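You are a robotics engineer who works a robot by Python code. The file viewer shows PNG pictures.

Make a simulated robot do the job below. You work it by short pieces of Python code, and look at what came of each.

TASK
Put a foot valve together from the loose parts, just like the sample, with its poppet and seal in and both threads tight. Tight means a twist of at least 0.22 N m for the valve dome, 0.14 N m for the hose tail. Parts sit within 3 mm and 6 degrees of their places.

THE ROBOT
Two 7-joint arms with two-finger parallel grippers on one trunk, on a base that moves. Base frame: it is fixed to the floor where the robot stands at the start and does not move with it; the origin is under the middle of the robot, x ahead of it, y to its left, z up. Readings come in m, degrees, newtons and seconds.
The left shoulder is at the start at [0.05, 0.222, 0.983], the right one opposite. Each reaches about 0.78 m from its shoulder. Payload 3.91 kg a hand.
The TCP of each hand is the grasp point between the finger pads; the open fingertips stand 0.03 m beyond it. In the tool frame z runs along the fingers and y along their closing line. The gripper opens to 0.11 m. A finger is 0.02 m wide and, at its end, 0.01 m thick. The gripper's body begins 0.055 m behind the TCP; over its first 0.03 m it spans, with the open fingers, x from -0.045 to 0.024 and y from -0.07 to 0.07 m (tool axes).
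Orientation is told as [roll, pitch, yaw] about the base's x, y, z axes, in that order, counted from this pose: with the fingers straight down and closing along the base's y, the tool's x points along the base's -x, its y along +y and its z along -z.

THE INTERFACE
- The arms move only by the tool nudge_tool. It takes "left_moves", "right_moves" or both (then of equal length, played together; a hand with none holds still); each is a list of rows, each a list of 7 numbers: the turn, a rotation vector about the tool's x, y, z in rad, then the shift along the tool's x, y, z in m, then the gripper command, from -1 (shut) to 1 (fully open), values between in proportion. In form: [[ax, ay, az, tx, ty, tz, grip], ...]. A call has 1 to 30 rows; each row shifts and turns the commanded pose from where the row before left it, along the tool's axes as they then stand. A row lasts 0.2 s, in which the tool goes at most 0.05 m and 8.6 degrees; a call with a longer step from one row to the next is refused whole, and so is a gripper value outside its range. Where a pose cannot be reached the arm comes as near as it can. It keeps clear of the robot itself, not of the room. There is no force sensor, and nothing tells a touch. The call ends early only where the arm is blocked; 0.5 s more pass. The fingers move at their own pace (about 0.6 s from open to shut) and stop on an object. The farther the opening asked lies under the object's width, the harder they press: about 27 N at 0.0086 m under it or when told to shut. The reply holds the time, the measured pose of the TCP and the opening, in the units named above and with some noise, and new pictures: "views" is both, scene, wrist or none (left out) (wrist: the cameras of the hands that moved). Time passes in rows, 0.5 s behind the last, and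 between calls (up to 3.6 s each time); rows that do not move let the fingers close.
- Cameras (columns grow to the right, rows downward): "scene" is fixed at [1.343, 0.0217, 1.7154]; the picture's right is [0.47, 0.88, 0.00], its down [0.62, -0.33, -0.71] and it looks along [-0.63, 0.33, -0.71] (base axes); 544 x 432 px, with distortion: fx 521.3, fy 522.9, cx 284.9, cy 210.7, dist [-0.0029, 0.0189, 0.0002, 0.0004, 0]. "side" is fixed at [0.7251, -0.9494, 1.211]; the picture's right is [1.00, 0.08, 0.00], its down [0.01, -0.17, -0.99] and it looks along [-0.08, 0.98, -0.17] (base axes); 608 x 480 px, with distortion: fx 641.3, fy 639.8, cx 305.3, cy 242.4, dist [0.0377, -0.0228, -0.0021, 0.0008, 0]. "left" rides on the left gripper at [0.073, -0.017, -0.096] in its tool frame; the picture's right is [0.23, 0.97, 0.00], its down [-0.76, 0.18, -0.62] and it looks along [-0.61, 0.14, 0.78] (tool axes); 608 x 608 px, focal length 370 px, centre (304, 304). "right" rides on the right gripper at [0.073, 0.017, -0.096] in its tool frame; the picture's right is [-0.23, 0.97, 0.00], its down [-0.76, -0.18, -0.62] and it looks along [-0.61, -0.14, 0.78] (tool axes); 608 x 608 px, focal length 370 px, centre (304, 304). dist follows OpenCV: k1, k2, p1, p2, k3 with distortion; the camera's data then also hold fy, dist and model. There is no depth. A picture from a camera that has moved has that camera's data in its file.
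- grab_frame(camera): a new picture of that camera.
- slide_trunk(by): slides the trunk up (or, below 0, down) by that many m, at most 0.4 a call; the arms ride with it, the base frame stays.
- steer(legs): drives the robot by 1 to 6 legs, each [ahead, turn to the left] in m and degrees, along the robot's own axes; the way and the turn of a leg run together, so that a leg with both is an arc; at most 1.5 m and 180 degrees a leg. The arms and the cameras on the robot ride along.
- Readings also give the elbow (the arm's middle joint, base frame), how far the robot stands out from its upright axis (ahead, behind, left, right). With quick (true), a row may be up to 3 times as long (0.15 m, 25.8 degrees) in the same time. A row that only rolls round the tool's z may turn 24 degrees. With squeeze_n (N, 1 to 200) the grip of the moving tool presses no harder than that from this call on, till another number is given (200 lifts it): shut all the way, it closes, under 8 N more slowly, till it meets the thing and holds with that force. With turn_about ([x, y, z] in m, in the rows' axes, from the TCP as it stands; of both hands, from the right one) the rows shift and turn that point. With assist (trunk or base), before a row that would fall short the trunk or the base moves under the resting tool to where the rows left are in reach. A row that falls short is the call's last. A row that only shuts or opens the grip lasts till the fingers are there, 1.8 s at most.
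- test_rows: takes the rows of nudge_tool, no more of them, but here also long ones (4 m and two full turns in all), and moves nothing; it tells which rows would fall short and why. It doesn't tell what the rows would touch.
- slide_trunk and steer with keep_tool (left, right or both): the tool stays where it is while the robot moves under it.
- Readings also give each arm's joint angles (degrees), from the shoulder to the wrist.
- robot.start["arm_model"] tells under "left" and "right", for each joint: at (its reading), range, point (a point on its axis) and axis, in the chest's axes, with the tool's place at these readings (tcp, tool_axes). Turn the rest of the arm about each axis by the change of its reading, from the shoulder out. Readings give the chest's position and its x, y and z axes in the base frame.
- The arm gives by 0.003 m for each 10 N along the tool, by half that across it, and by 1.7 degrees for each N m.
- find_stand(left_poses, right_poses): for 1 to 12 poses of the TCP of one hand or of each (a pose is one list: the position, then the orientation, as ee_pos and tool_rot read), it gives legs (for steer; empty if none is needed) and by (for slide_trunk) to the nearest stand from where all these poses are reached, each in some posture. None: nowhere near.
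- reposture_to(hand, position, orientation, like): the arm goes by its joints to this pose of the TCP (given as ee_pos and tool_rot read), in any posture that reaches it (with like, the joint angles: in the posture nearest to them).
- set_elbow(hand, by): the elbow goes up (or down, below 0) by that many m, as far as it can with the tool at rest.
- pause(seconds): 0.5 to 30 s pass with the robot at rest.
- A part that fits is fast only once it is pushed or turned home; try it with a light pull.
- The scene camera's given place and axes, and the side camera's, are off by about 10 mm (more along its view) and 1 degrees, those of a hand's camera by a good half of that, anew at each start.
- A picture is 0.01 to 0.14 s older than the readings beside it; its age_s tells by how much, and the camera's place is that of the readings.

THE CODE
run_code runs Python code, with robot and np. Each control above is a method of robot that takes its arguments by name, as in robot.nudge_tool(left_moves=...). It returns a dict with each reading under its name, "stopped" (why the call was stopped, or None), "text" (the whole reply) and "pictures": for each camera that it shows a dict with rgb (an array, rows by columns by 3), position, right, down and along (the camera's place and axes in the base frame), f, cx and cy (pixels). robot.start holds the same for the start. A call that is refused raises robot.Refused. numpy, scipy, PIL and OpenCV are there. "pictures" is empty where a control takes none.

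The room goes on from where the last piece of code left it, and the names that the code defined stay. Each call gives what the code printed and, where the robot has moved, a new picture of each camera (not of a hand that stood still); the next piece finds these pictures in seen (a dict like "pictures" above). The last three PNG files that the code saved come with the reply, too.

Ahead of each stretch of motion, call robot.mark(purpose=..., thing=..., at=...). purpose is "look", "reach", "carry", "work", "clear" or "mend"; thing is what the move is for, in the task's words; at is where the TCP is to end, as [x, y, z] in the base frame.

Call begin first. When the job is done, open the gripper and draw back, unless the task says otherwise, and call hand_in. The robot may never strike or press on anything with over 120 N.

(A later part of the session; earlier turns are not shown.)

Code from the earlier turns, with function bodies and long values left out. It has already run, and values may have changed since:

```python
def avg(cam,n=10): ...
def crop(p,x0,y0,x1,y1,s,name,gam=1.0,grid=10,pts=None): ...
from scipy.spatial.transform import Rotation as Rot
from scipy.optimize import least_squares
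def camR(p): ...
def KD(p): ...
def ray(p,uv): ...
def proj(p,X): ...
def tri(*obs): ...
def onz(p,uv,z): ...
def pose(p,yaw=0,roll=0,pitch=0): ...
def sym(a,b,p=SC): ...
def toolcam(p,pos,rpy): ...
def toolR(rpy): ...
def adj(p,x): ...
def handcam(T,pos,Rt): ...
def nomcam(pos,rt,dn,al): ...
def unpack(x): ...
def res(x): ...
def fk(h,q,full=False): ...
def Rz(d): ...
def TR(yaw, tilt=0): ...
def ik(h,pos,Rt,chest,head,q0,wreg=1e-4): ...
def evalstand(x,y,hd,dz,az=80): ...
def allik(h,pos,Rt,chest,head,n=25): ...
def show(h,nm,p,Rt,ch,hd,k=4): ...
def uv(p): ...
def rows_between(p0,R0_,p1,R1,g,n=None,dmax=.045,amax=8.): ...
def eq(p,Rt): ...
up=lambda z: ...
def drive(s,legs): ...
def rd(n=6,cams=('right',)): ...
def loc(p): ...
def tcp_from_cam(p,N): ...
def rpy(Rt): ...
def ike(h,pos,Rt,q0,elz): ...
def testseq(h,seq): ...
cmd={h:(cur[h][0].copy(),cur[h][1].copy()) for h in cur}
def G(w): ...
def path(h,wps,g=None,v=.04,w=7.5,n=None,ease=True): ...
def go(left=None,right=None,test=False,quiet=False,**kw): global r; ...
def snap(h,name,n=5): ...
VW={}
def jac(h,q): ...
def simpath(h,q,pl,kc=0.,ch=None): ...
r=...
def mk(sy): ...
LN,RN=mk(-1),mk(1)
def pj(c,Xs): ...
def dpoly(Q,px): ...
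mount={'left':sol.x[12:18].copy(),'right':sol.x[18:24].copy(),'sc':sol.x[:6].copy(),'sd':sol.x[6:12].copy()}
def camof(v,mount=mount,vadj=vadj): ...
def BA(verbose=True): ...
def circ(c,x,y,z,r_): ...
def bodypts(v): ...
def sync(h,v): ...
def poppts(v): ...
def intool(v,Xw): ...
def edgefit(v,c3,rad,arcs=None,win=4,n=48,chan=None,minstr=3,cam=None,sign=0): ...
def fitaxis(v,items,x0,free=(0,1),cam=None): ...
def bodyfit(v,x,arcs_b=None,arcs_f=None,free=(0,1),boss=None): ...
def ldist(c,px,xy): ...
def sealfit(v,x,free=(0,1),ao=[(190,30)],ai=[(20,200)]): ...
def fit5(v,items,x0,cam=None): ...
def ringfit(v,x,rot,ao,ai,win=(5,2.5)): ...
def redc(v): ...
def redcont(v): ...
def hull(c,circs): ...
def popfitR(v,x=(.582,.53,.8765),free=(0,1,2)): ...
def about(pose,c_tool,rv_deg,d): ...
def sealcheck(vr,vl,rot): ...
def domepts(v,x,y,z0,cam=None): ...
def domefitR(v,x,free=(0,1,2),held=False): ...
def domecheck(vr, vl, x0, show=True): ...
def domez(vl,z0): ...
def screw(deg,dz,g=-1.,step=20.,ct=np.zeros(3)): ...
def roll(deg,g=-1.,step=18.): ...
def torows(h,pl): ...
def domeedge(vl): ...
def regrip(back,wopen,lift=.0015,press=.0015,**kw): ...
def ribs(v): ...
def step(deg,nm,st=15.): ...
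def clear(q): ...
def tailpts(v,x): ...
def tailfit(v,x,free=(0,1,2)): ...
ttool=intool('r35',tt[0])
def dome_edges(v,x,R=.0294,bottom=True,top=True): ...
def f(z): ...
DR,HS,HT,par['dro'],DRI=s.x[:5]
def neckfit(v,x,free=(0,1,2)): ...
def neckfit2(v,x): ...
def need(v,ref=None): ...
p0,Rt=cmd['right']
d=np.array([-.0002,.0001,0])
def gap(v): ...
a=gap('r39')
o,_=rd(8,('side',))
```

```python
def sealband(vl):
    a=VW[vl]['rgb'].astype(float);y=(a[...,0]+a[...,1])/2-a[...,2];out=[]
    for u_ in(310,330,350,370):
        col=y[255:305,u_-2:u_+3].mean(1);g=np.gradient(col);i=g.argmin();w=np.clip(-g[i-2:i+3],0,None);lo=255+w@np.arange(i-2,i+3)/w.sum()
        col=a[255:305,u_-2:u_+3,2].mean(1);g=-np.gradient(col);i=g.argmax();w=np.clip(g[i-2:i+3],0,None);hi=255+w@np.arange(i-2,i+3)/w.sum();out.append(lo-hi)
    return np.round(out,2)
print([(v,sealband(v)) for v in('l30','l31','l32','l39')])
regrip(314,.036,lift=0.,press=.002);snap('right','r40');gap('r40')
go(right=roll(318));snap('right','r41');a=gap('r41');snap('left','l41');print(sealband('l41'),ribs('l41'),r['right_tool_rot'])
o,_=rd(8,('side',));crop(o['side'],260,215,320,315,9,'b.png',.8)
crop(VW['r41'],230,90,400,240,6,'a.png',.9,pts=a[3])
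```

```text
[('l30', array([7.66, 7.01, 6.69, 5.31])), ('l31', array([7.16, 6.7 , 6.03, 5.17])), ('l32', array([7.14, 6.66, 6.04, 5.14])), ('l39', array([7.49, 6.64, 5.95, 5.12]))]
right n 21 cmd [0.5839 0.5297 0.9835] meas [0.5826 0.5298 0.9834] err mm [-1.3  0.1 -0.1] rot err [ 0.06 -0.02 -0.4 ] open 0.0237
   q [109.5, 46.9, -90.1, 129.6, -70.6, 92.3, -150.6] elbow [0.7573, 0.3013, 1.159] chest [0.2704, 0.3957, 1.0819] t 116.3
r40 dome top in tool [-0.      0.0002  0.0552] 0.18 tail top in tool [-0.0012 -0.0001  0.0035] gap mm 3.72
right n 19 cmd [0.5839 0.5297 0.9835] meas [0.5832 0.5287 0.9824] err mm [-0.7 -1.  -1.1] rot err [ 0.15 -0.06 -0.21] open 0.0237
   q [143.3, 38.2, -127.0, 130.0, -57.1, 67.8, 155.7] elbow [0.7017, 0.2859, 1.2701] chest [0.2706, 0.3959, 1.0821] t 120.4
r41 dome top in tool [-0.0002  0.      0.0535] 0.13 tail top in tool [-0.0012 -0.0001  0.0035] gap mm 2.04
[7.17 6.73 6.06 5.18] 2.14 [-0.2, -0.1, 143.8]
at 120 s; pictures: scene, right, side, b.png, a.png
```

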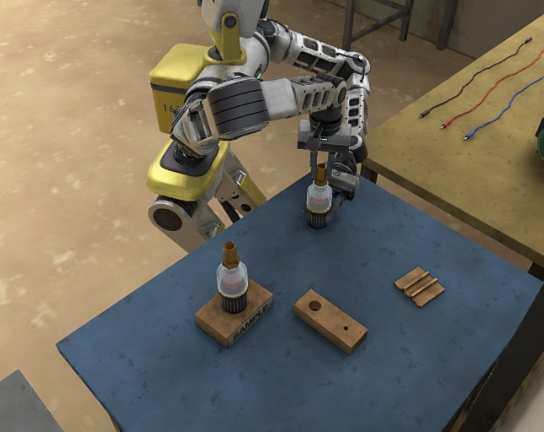

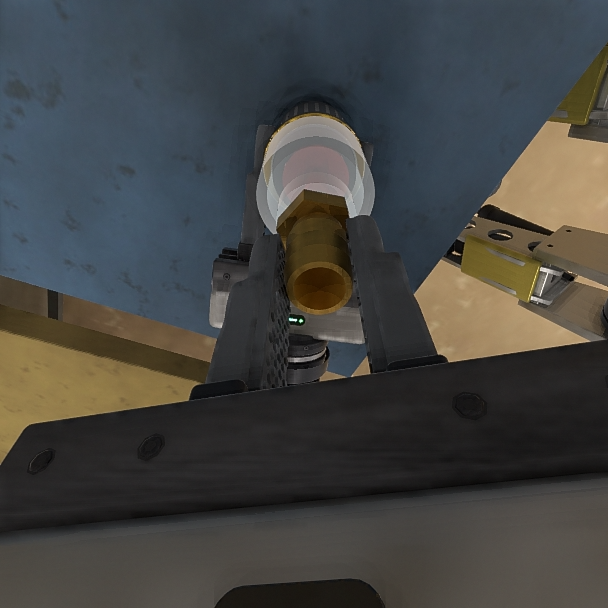

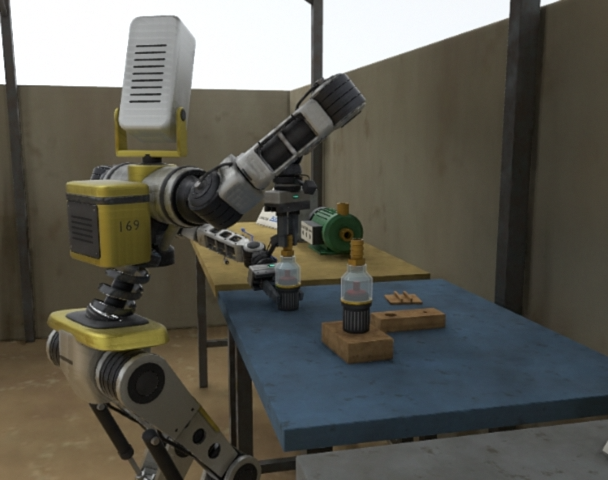

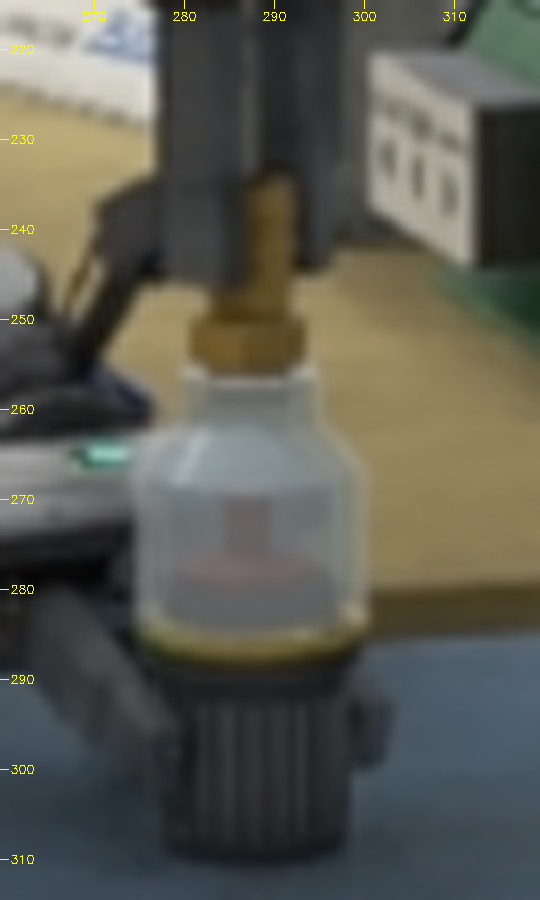

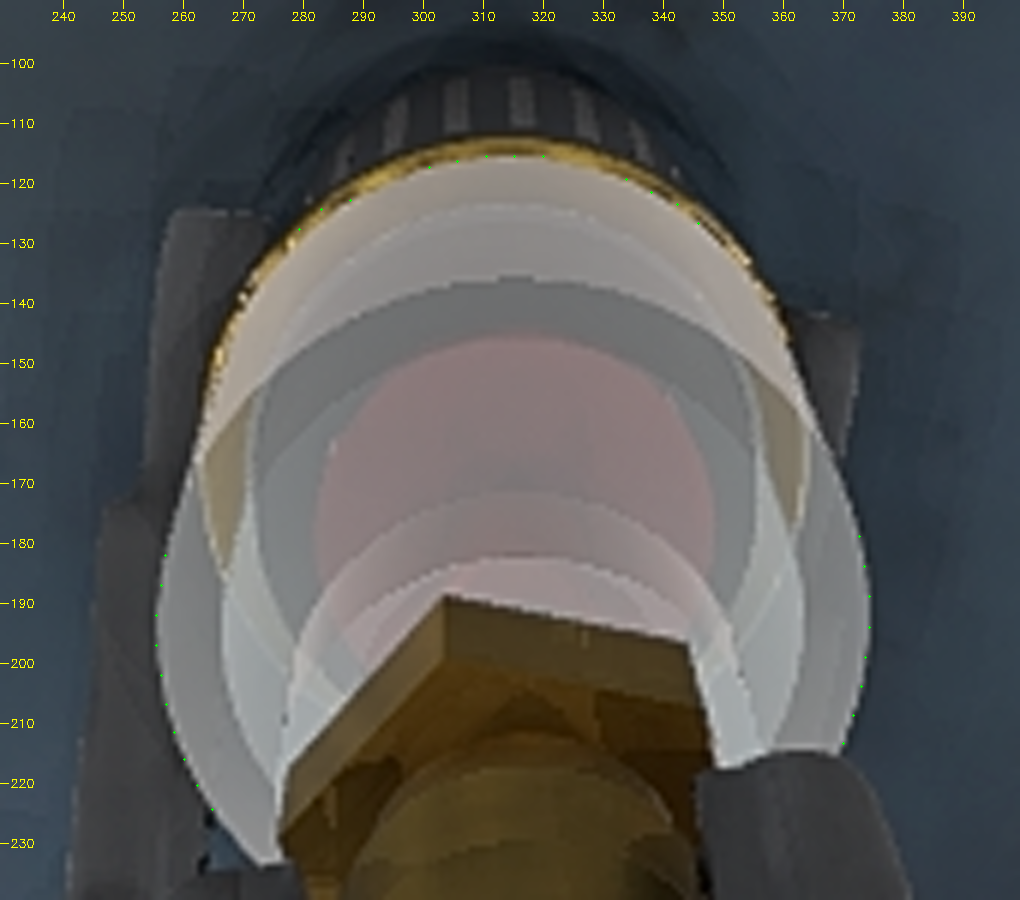

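```python
regrip(318,.036,lift=0.,press=.002);snap('right','r42');gap('r42');snap('left','l42')
def hexang(v):
    "turn of the hexagon in the tool frame, from its near outline"
    T=adj(RN,mount['right']);a=VW[v]['rgb'].astype(float);y=a[...,2];pts=[]
    for u_ in range(288,344,3):
        col=y[178:222,u_-1:u_+2].mean(1);g=-np.gradient(col);i=int(np.clip(g.argmax(),2,40));w=np.clip(g[i-2:i+3],0,None);pts.append((u_,178+w@np.arange(i-2,i+3)/w.sum()))
    pts=np.array(pts);tl=intool(v,tailfit(v,VW[v]['tcp']+VW[v]['Rt']@ttool)[0])
    def f(z):
        t=np.radians(z[0]+60*np.arange(7));return dpoly(pj(T,np.c_[z[1]*np.cos(t)+tl[0],z[1]*np.sin(t)+tl[1],0*t+tl[2]+.048]),pts)
    s=min([least_squares(f,[a0,.0175],loss='soft_l1',x_scale=[1,.001]) for a0 in(0,20,40)],key=lambda s:s.cost);return round(s.x[0]%60,1),round(s.x[1],4),round(s.cost,1)
print([(v,hexang(v)) for v in('r38','r39','r40','r41','r42')])
def tstep(deg,k,st=18.):
    go(right=roll(deg,step=st));snap('right','r%d'%k,4);snap('left','l%d'%k,3);gap('r%d'%k)
    lag=(rpy(VW['r%d'%k]['Rt'])[2]-rpy(cmd['right'][1])[2]+180)%360-180;lag2=(r['right_tool_rot'][2]-rpy(cmd['right'][1])[2]+180)%360-180
    h=hexang('r%d'%k)
    print('  -> lag',round(lag,2),round(lag2,2),'hex',h,'ribs',ribs('l%d'%k),'left yaw',np.degrees(Rot.from_matrix(VW['l%d'%k]['Rt']@VW['l42']['Rt'].T).as_rotvec()).round(2));return lag,h[0]
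h0=hexang('r42')[0];lag,h=tstep(200,43)
if lag<.1 and abs(h-h0)<2: lag,h=tstep(60,44)
if lag<.1 and abs(h-h0)<2: lag,h=tstep(58,45)
```

```text
right n 21 cmd [0.5839 0.5297 0.9815] meas [0.5843 0.5304 0.9806] err mm [ 0.4  0.7 -0.9] rot err [ 0.23  0.07 -0.44] open 0.0237
   q [109.3, 47.0, -90.0, 129.8, -70.9, 92.3, -150.5] elbow [0.7594, 0.2978, 1.1545] chest [0.2714, 0.3958, 1.0796] t 125.8
r42 dome top in tool [-0.0001  0.0003  0.0526] 0.25 tail top in tool [-0.0011 -0.0001  0.0026] gap mm 2.01
[('r38', (np.float64(40.3), np.float64(0.0174), np.float64(0.6))), ('r39', (np.float64(40.3), np.float64(0.0173), np.float64(0.2))), ('r40', (np.float64(54.3), np.float64(0.0175), np.float64(0.1))), ('r41', (np.float64(54.4), np.float64(0.0175), np.float64(0.1))), ('r42', (np.float64(12.1), np.float64(0.0174), np.float64(0.1)))]
right n 13 cmd [0.5839 0.5297 0.9815] meas [0.5828 0.5301 0.9803] err mm [-1.1  0.4 -1.2] rot err [-0.09  0.16 -0.25] open 0.0237
   q [127.7, 44.3, -110.6, 129.7, -64.9, 79.2, 44.2] elbow [0.7371, 0.2899, 1.2162] chest [0.2705, 0.3973, 1.0821] t 128.9
r43 dome top in tool [0.0002 0.     0.0519] 0.13 tail top in tool [-0.0036 -0.0007  0.0104] gap mm -6.52
  -> lag -0.25 -0.2 hex (np.float64(12.3), np.float64(0.0172), np.float64(0.7)) ribs 2.9 left yaw [ 0.28 -0.08 -0.1 ]
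right n 5 cmd [0.5839 0.5297 0.9815] meas [0.5823 0.5292 0.9795] err mm [-1.6 -0.5 -2. ] rot err [-0.01  0.13 -0.44] open 0.0237
   q [134.6, 42.2, -117.9, 129.8, -61.9, 74.3, 101.9] elbow [0.7228, 0.288, 1.2371] chest [0.2712, 0.3969, 1.0823] t 130.3
r44 dome top in tool [0.0002 0.     0.0515] 0.19 tail top in tool [-0.0013 -0.0001  0.0029] gap mm 0.61
  -> lag -0.44 -0.4 hex (np.float64(11.6), np.float64(0.0177), np.float64(0.1)) ribs 2.9 left yaw [ 0.12 -0.23 -0.16]
right n 5 cmd [0.5839 0.5297 0.9815] meas [0.582  0.5302 0.9803] err mm [-1.9  0.5 -1.2] rot err [ 0.16  0.2  -0.39] open 0.0237
   q [142.0, 38.7, -126.3, 130.0, -58.0, 68.1, 156.2] elbow [0.7064, 0.2842, 1.267] chest [0.2713, 0.397, 1.0828] t 131.6
r45 dome top in tool [-0.0003  0.0001  0.0511] 0.11 tail top in tool [-0.0011 -0.0001  0.0027] gap mm 0.46
  -> lag -0.39 -0.4 hex (np.float64(11.7), np.float64(0.0176), np.float64(0.0)) ribs 2.18 left yaw [ 0.11 -0.16  0.  ]
at 132 s; pictures: scene, side
```

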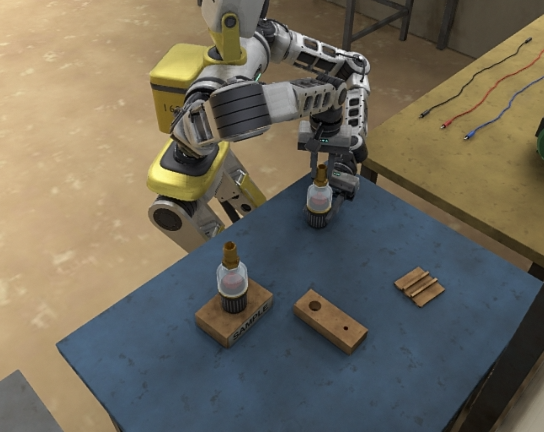

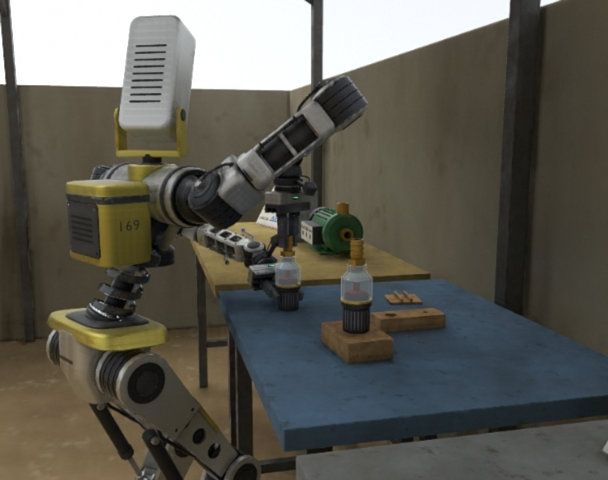

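```python
ttool=np.array([-.0011,-.0001,.0027])
regrip(250,.036,lift=0.,press=.001);snap('right','r46');gap('r46');snap('left','l42')
h0=hexang('r46')[0];print(h0);k=47
for deg in(70,35,35,35,35):
    lag,h=tstep(deg,k);k+=1
    if lag>0.02 or abs((h-h0+30)%60-30)>2: break
crop(VW['r%d'%(k-1)],230,90,400,330,4,'a.png',.8)
```

```text
right n 18 cmd [0.5839 0.5297 0.9805] meas [0.5837 0.529  0.9803] err mm [-0.2 -0.7 -0.2] rot err [ 0.38 -0.05 -0.26] open 0.0237
   q [113.6, 47.0, -95.7, 130.3, -70.4, 88.4, -83.6] elbow [0.7517, 0.2959, 1.1695] chest [0.2706, 0.3971, 1.0842] t 136.4
r46 dome top in tool [0.0012 0.0004 0.0516] 0.11 tail top in tool [ 0.0004 -0.0001  0.0031] gap mm 0.48
22.1
right n 5 cmd [0.5839 0.5297 0.9805] meas [0.5835 0.5298 0.9797] err mm [-0.4  0.1 -0.8] rot err [ 0.09  0.21 -0.35] open 0.0237
   q [120.6, 46.2, -102.7, 129.9, -67.5, 84.3, -15.5] elbow [0.7471, 0.2918, 1.19] chest [0.2712, 0.3964, 1.0807] t 137.8
Traceback (most recent call last):
  File "code64", line 8, in neckfit2
    x,m,n=fitaxis(v,it,x,(0,1,2) if win<6 else (0,1))
          ~~~~~~~^^^^^^^^^^^^^^^^^^^^^^^^^^^^^^^^^^^^
  File "code29", line 24, in fitaxis
    s=least_squares(f,x0[free],loss='soft_l1',f_scale=.5,x_scale=.001);x=x0.copy();x[free]=s.x
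  File "code29", line 23, in f
    x=x0.copy();x[free]=z;return np.concatenate([dpoly(pj(c,x+up(dz)+rr*CS),px) for dz,rr,px in items])
                                                 ~~~~~^^^^^^^^^^^^^^^^^^^^^^^^^
  File "code22", line 14, in dpoly
    w=px[:,None]-a[None];t=np.clip((w*d).sum(2)/L2,0,1);e=w-t[...,None]*d;D=np.linalg.norm(e,axis=2);i=D.argmin(1);k=np.arange(len(px))
      ~~~~~~~~~~^~~~~~~~
ValueError: operands could not be broadcast together with shapes (1,1,0) (1,96,2)
at 138 s; pictures: scene, right, side
```

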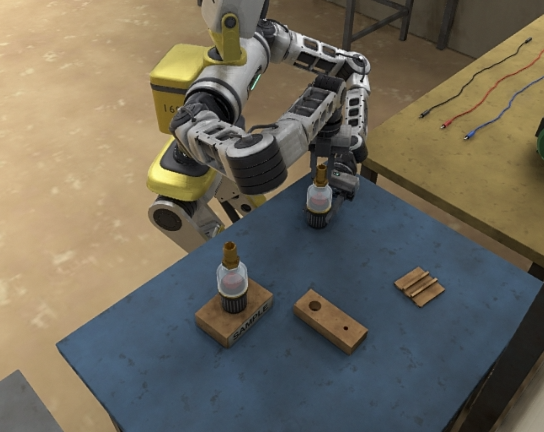

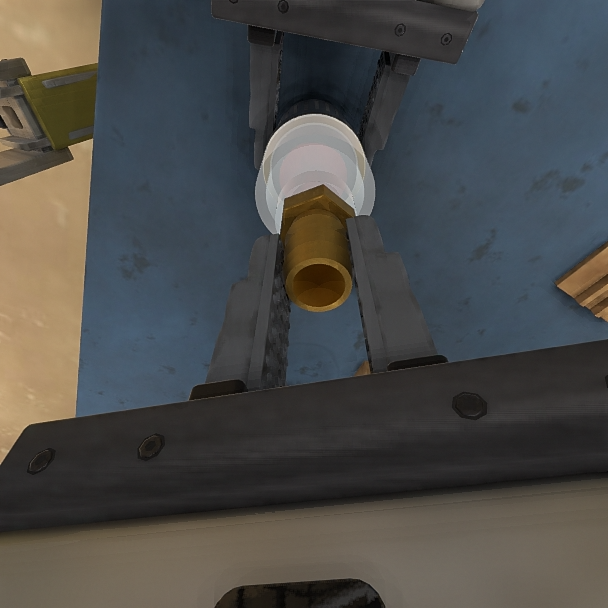

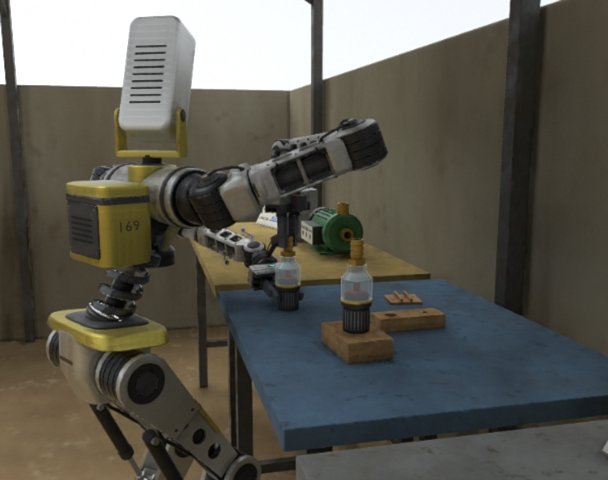

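```python
ttool=np.array([.0004,-.0001,.0031]);_gap=gap
def gap(v):
    try: return _gap(v)
    except Exception as e: print(v,'no dome fit')
h=hexang('r47');print(h,h0,np.degrees(Rot.from_matrix(VW['l47']['Rt']@VW['l42']['Rt'].T).as_rotvec()).round(2))
k=48
if abs((h[0]-h0+30)%60-30)<2:
  for deg in(35,35,35,35):
    lag,h=tstep(deg,k);k+=1
    if lag>0.02 or abs((h-h0+30)%60-30)>2: break
crop(VW['r%d'%(k-1)],230,90,400,330,4,'a.png',.8)
```

```text
(np.float64(21.9), np.float64(0.0176), np.float64(0.0)) 22.1 [-0.08  0.04 -0.01]
right n 3 cmd [0.5839 0.5297 0.9805] meas [0.5828 0.5288 0.9785] err mm [-1.1 -0.9 -2. ] rot err [-0.03  0.23 -0.47] open 0.0237
   q [123.8, 45.5, -106.6, 130.0, -66.5, 81.7, 18.7] elbow [0.7423, 0.2923, 1.202] chest [0.2713, 0.3965, 1.084] t 138.7
r48 dome top in tool [0.0013 0.0001 0.0512] 0.1 tail top in tool [ 0.0004 -0.0002  0.0032] gap mm -0.0
  -> lag -0.47 -0.4 hex (np.float64(22.0), np.float64(0.0175), np.float64(0.2)) ribs 2.96 left yaw [-0.14  0.02 -0.12]
right n 3 cmd [0.5839 0.5297 0.9805] meas [0.583  0.5295 0.9807] err mm [-0.9 -0.2  0.2] rot err [0.14 0.33 0.05] open 0.0243
   q [127.5, 44.9, -110.5, 130.2, -65.2, 79.1, 52.0] elbow [0.7356, 0.2894, 1.2141] chest [0.2713, 0.3964, 1.0839] t 139.6
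r49 dome top in tool [ 0.0017 -0.0001  0.0508] 0.14 tail top in tool [ 0.0007 -0.0001  0.0031] gap mm -0.21
  -> lag 0.05 0.1 hex (np.float64(9.0), np.float64(0.0174), np.float64(0.0)) ribs 2.63 left yaw [ 0.02  0.09 -0.35]
at 140 s; pictures: scene, right, side, a.png
```

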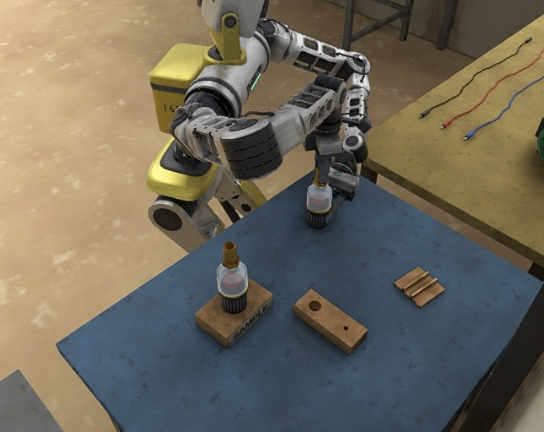

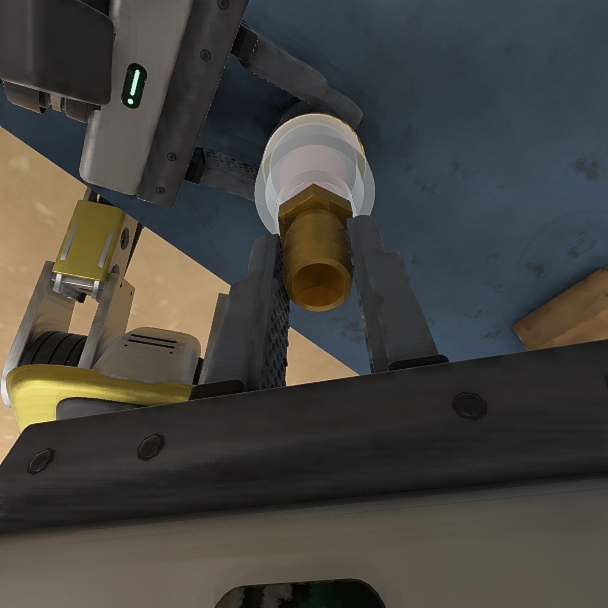

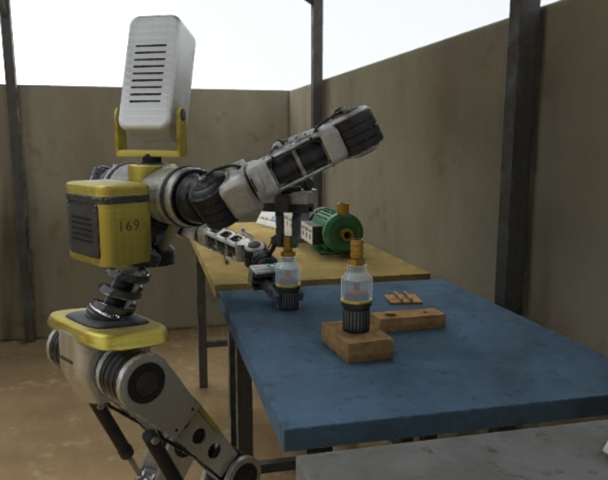

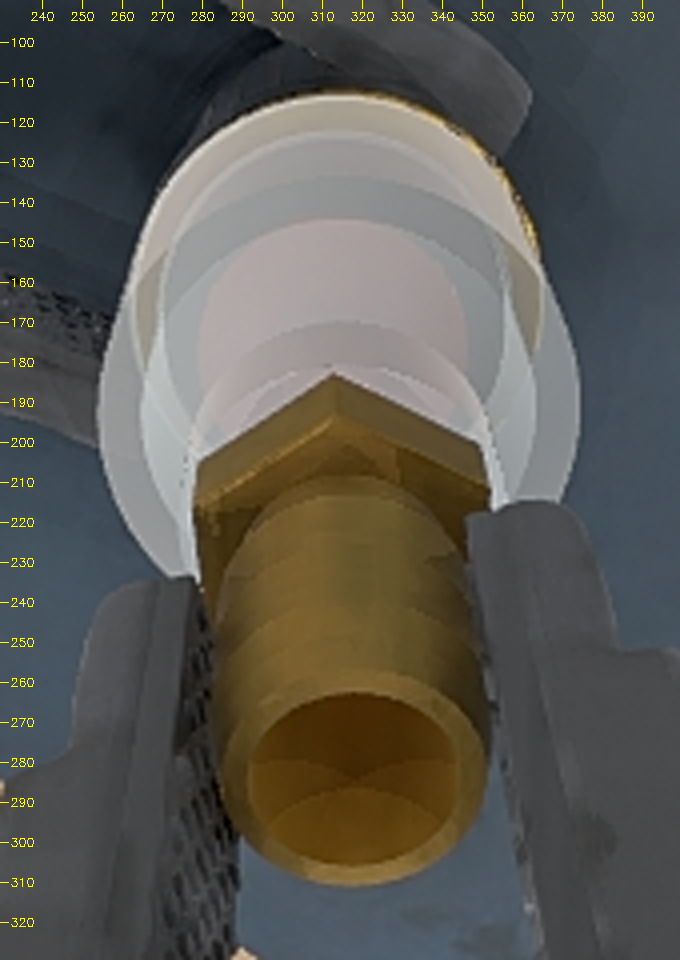

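```python
p0,Rt=cmd['right']
go(right=[(p0,Rt,-1.)]*2+roll(15,step=5.),squeeze_n=25);snap('right','r50');snap('left','l50');gap('r50')
print('lag',(r['right_tool_rot'][2]-rpy(cmd['right'][1])[2]+180)%360-180,'hex',hexang('r50'),'ribs',ribs('l50'),sealband('l50'),'left yaw',np.degrees(Rot.from_matrix(VW['l50']['Rt']@VW['l42']['Rt'].T).as_rotvec()).round(2))
```

```text
right n 6 cmd [0.5839 0.5297 0.9805] meas [0.5839 0.5288 0.9791] err mm [ 0.  -0.9 -1.4] rot err [0.11 0.18 0.45] open 0.0237
   q [129.6, 44.1, -112.8, 130.0, -64.3, 77.7, 65.9] elbow [0.7338, 0.2886, 1.2209] chest [0.2715, 0.3965, 1.0839] t 141.0
r50 dome top in tool [ 0.001  -0.      0.0507] 0.19 tail top in tool [-0.0001 -0.0001  0.0031] gap mm -0.42
lag 0.49999999999994316 hex (np.float64(54.6), np.float64(0.0174), np.float64(0.0)) ribs 2.58 [7.74 6.59 5.94 5.19] left yaw [-0.1   0.05 -0.66]
at 141 s; pictures: scene, right, side
```

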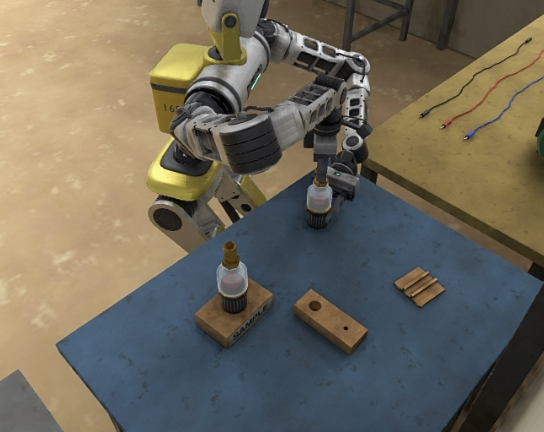

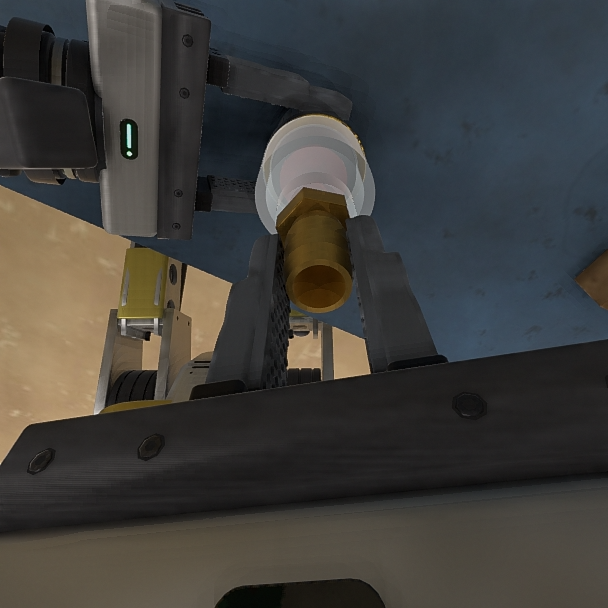

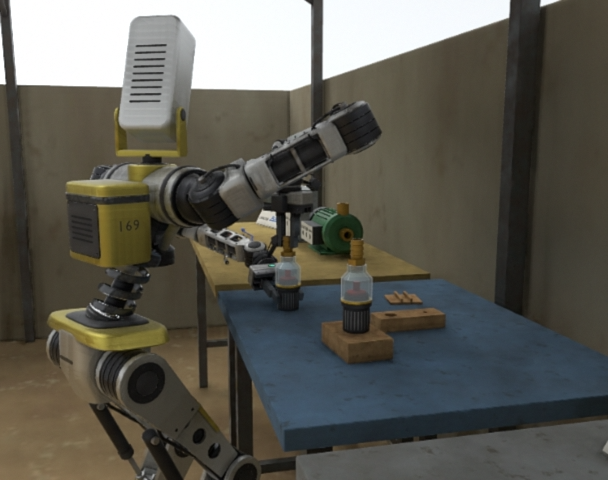

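```python
p0,Rt=cmd['right'];pl_,Rl=cmd['left']
robot.mark(purpose='clear',thing='foot valve',at=list(p0+[.05,-.02,.11]))
plr=[(p0,Rt,G(.05))]*2+path('right',[(p0+up(.05),Rt),(p0+[.05,-.02,.11],Rt)],g=G(.08),v=.022)
pll=[(pl_,Rl,-1.)]*3+[(pl_,Rl,G(.085))]*3+path('left',[(pl_-Rl[:,2]*.035+up(.005),Rl),(pl_-Rl[:,2]*.085+up(.07),Rl)],g=G(.09),v=.022)
t=go(left=pll,right=plr,test=True);print(t)
if 'every row' in t:
    go(left=pll,right=plr,squeeze_n=200);snap('left','l51');snap('right','r51');o,_=rd(10,('side','scene'))
    crop(o['side'],260,220,390,345,8,'a.png',.8);crop(VW['l51'],200,0,460,330,3,'b.png',.8)
```

```text
every row is in reach
left n 14 cmd [0.5297 0.6127 0.9334] meas [0.5303 0.6116 0.9314] err mm [ 0.6 -1.1 -2. ] rot err [ 0.11 -0.19 -0.29] open 0.0897
   q [77.8, 39.2, -92.9, 112.5, 141.6, -33.6, 108.0] elbow [0.173, 0.8744, 1.0306] chest [0.2704, 0.397, 1.0818] t 144.4
right n 14 cmd [0.6339 0.5097 1.0905] meas [0.6318 0.5082 1.0882] err mm [-2.1 -1.5 -2.3] rot err [-0.23 -0.11 -0.12] open 0.0798
   q [139.3, 50.9, -106.5, 117.0, -53.1, 97.1, 52.9] elbow [0.7228, 0.2385, 1.2321] chest [0.2704, 0.397, 1.0818] t 144.4
at 144 s; pictures: scene, right, left, side, a.png, b.png
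```

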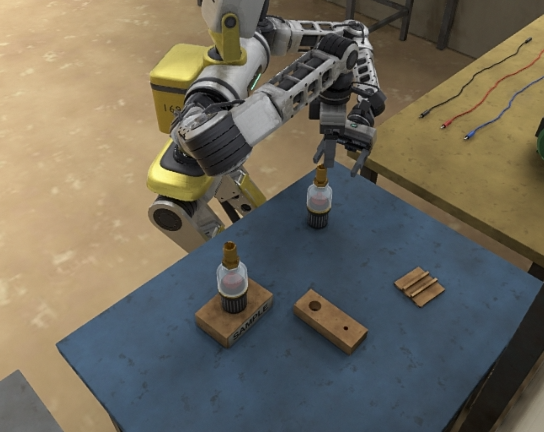

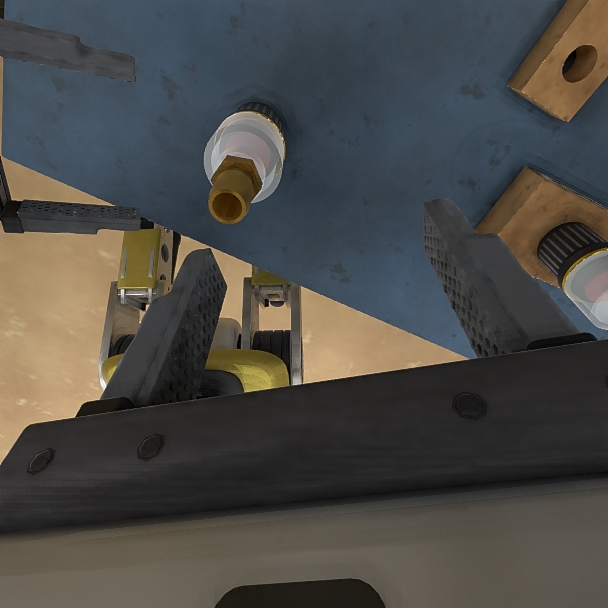

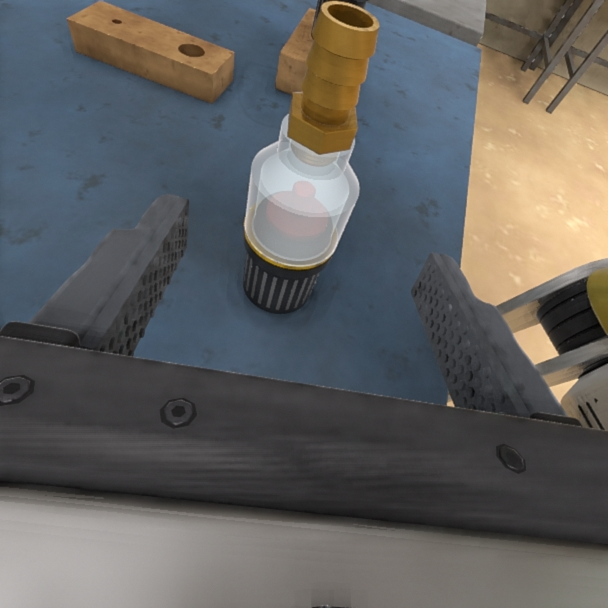

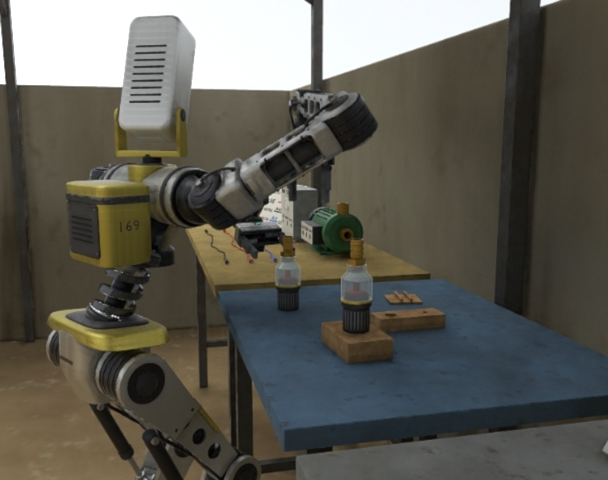

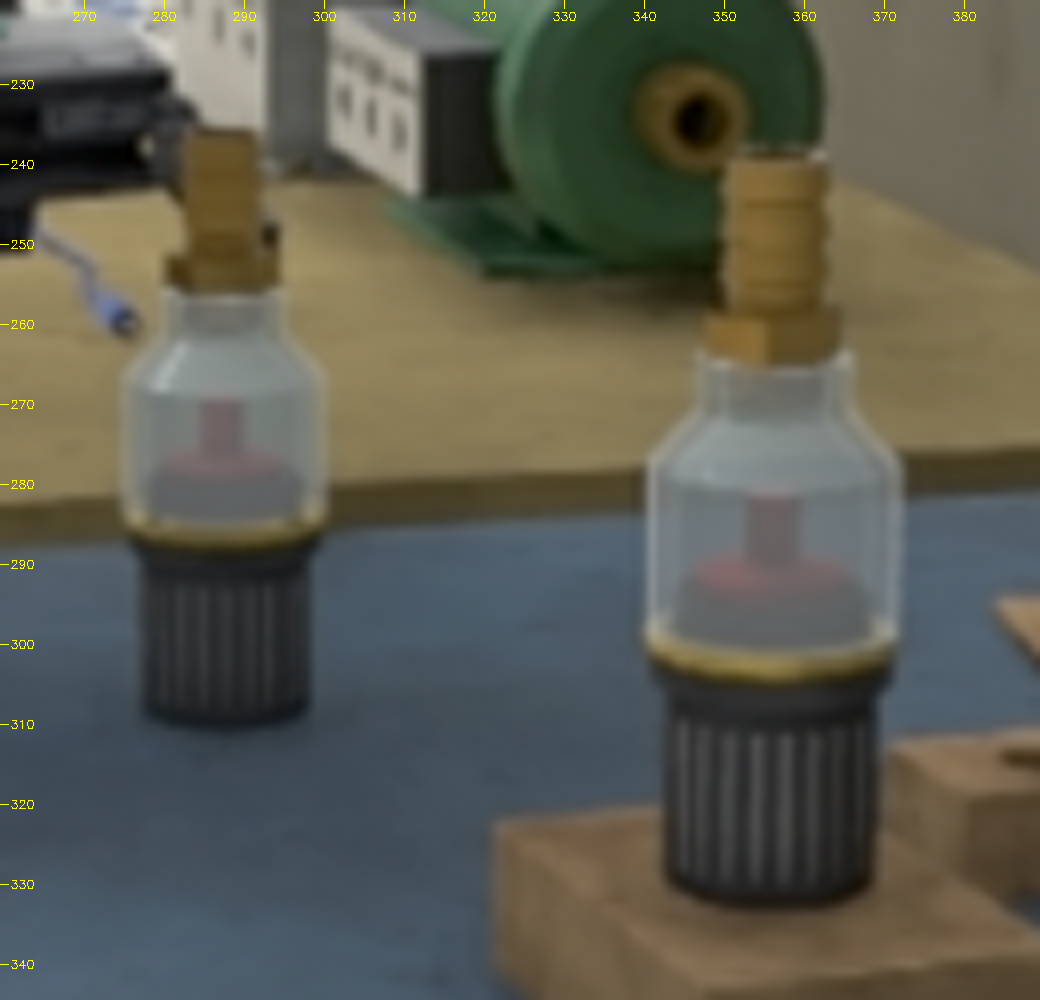

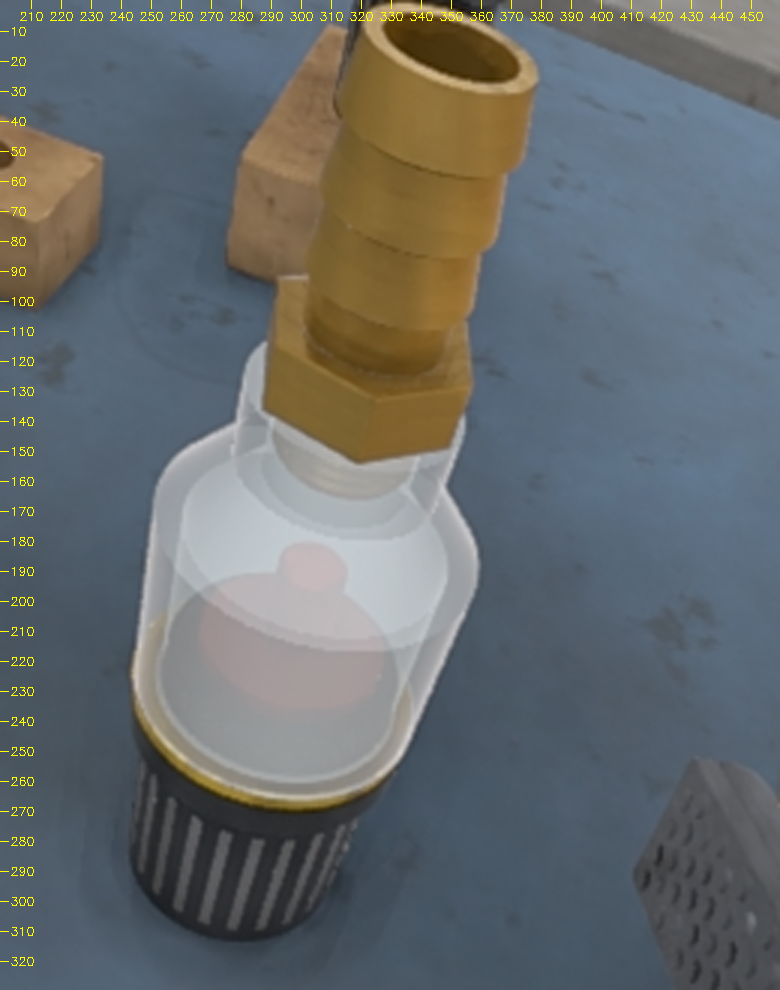

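Request:
hand_in()

```text
Handed in.
```

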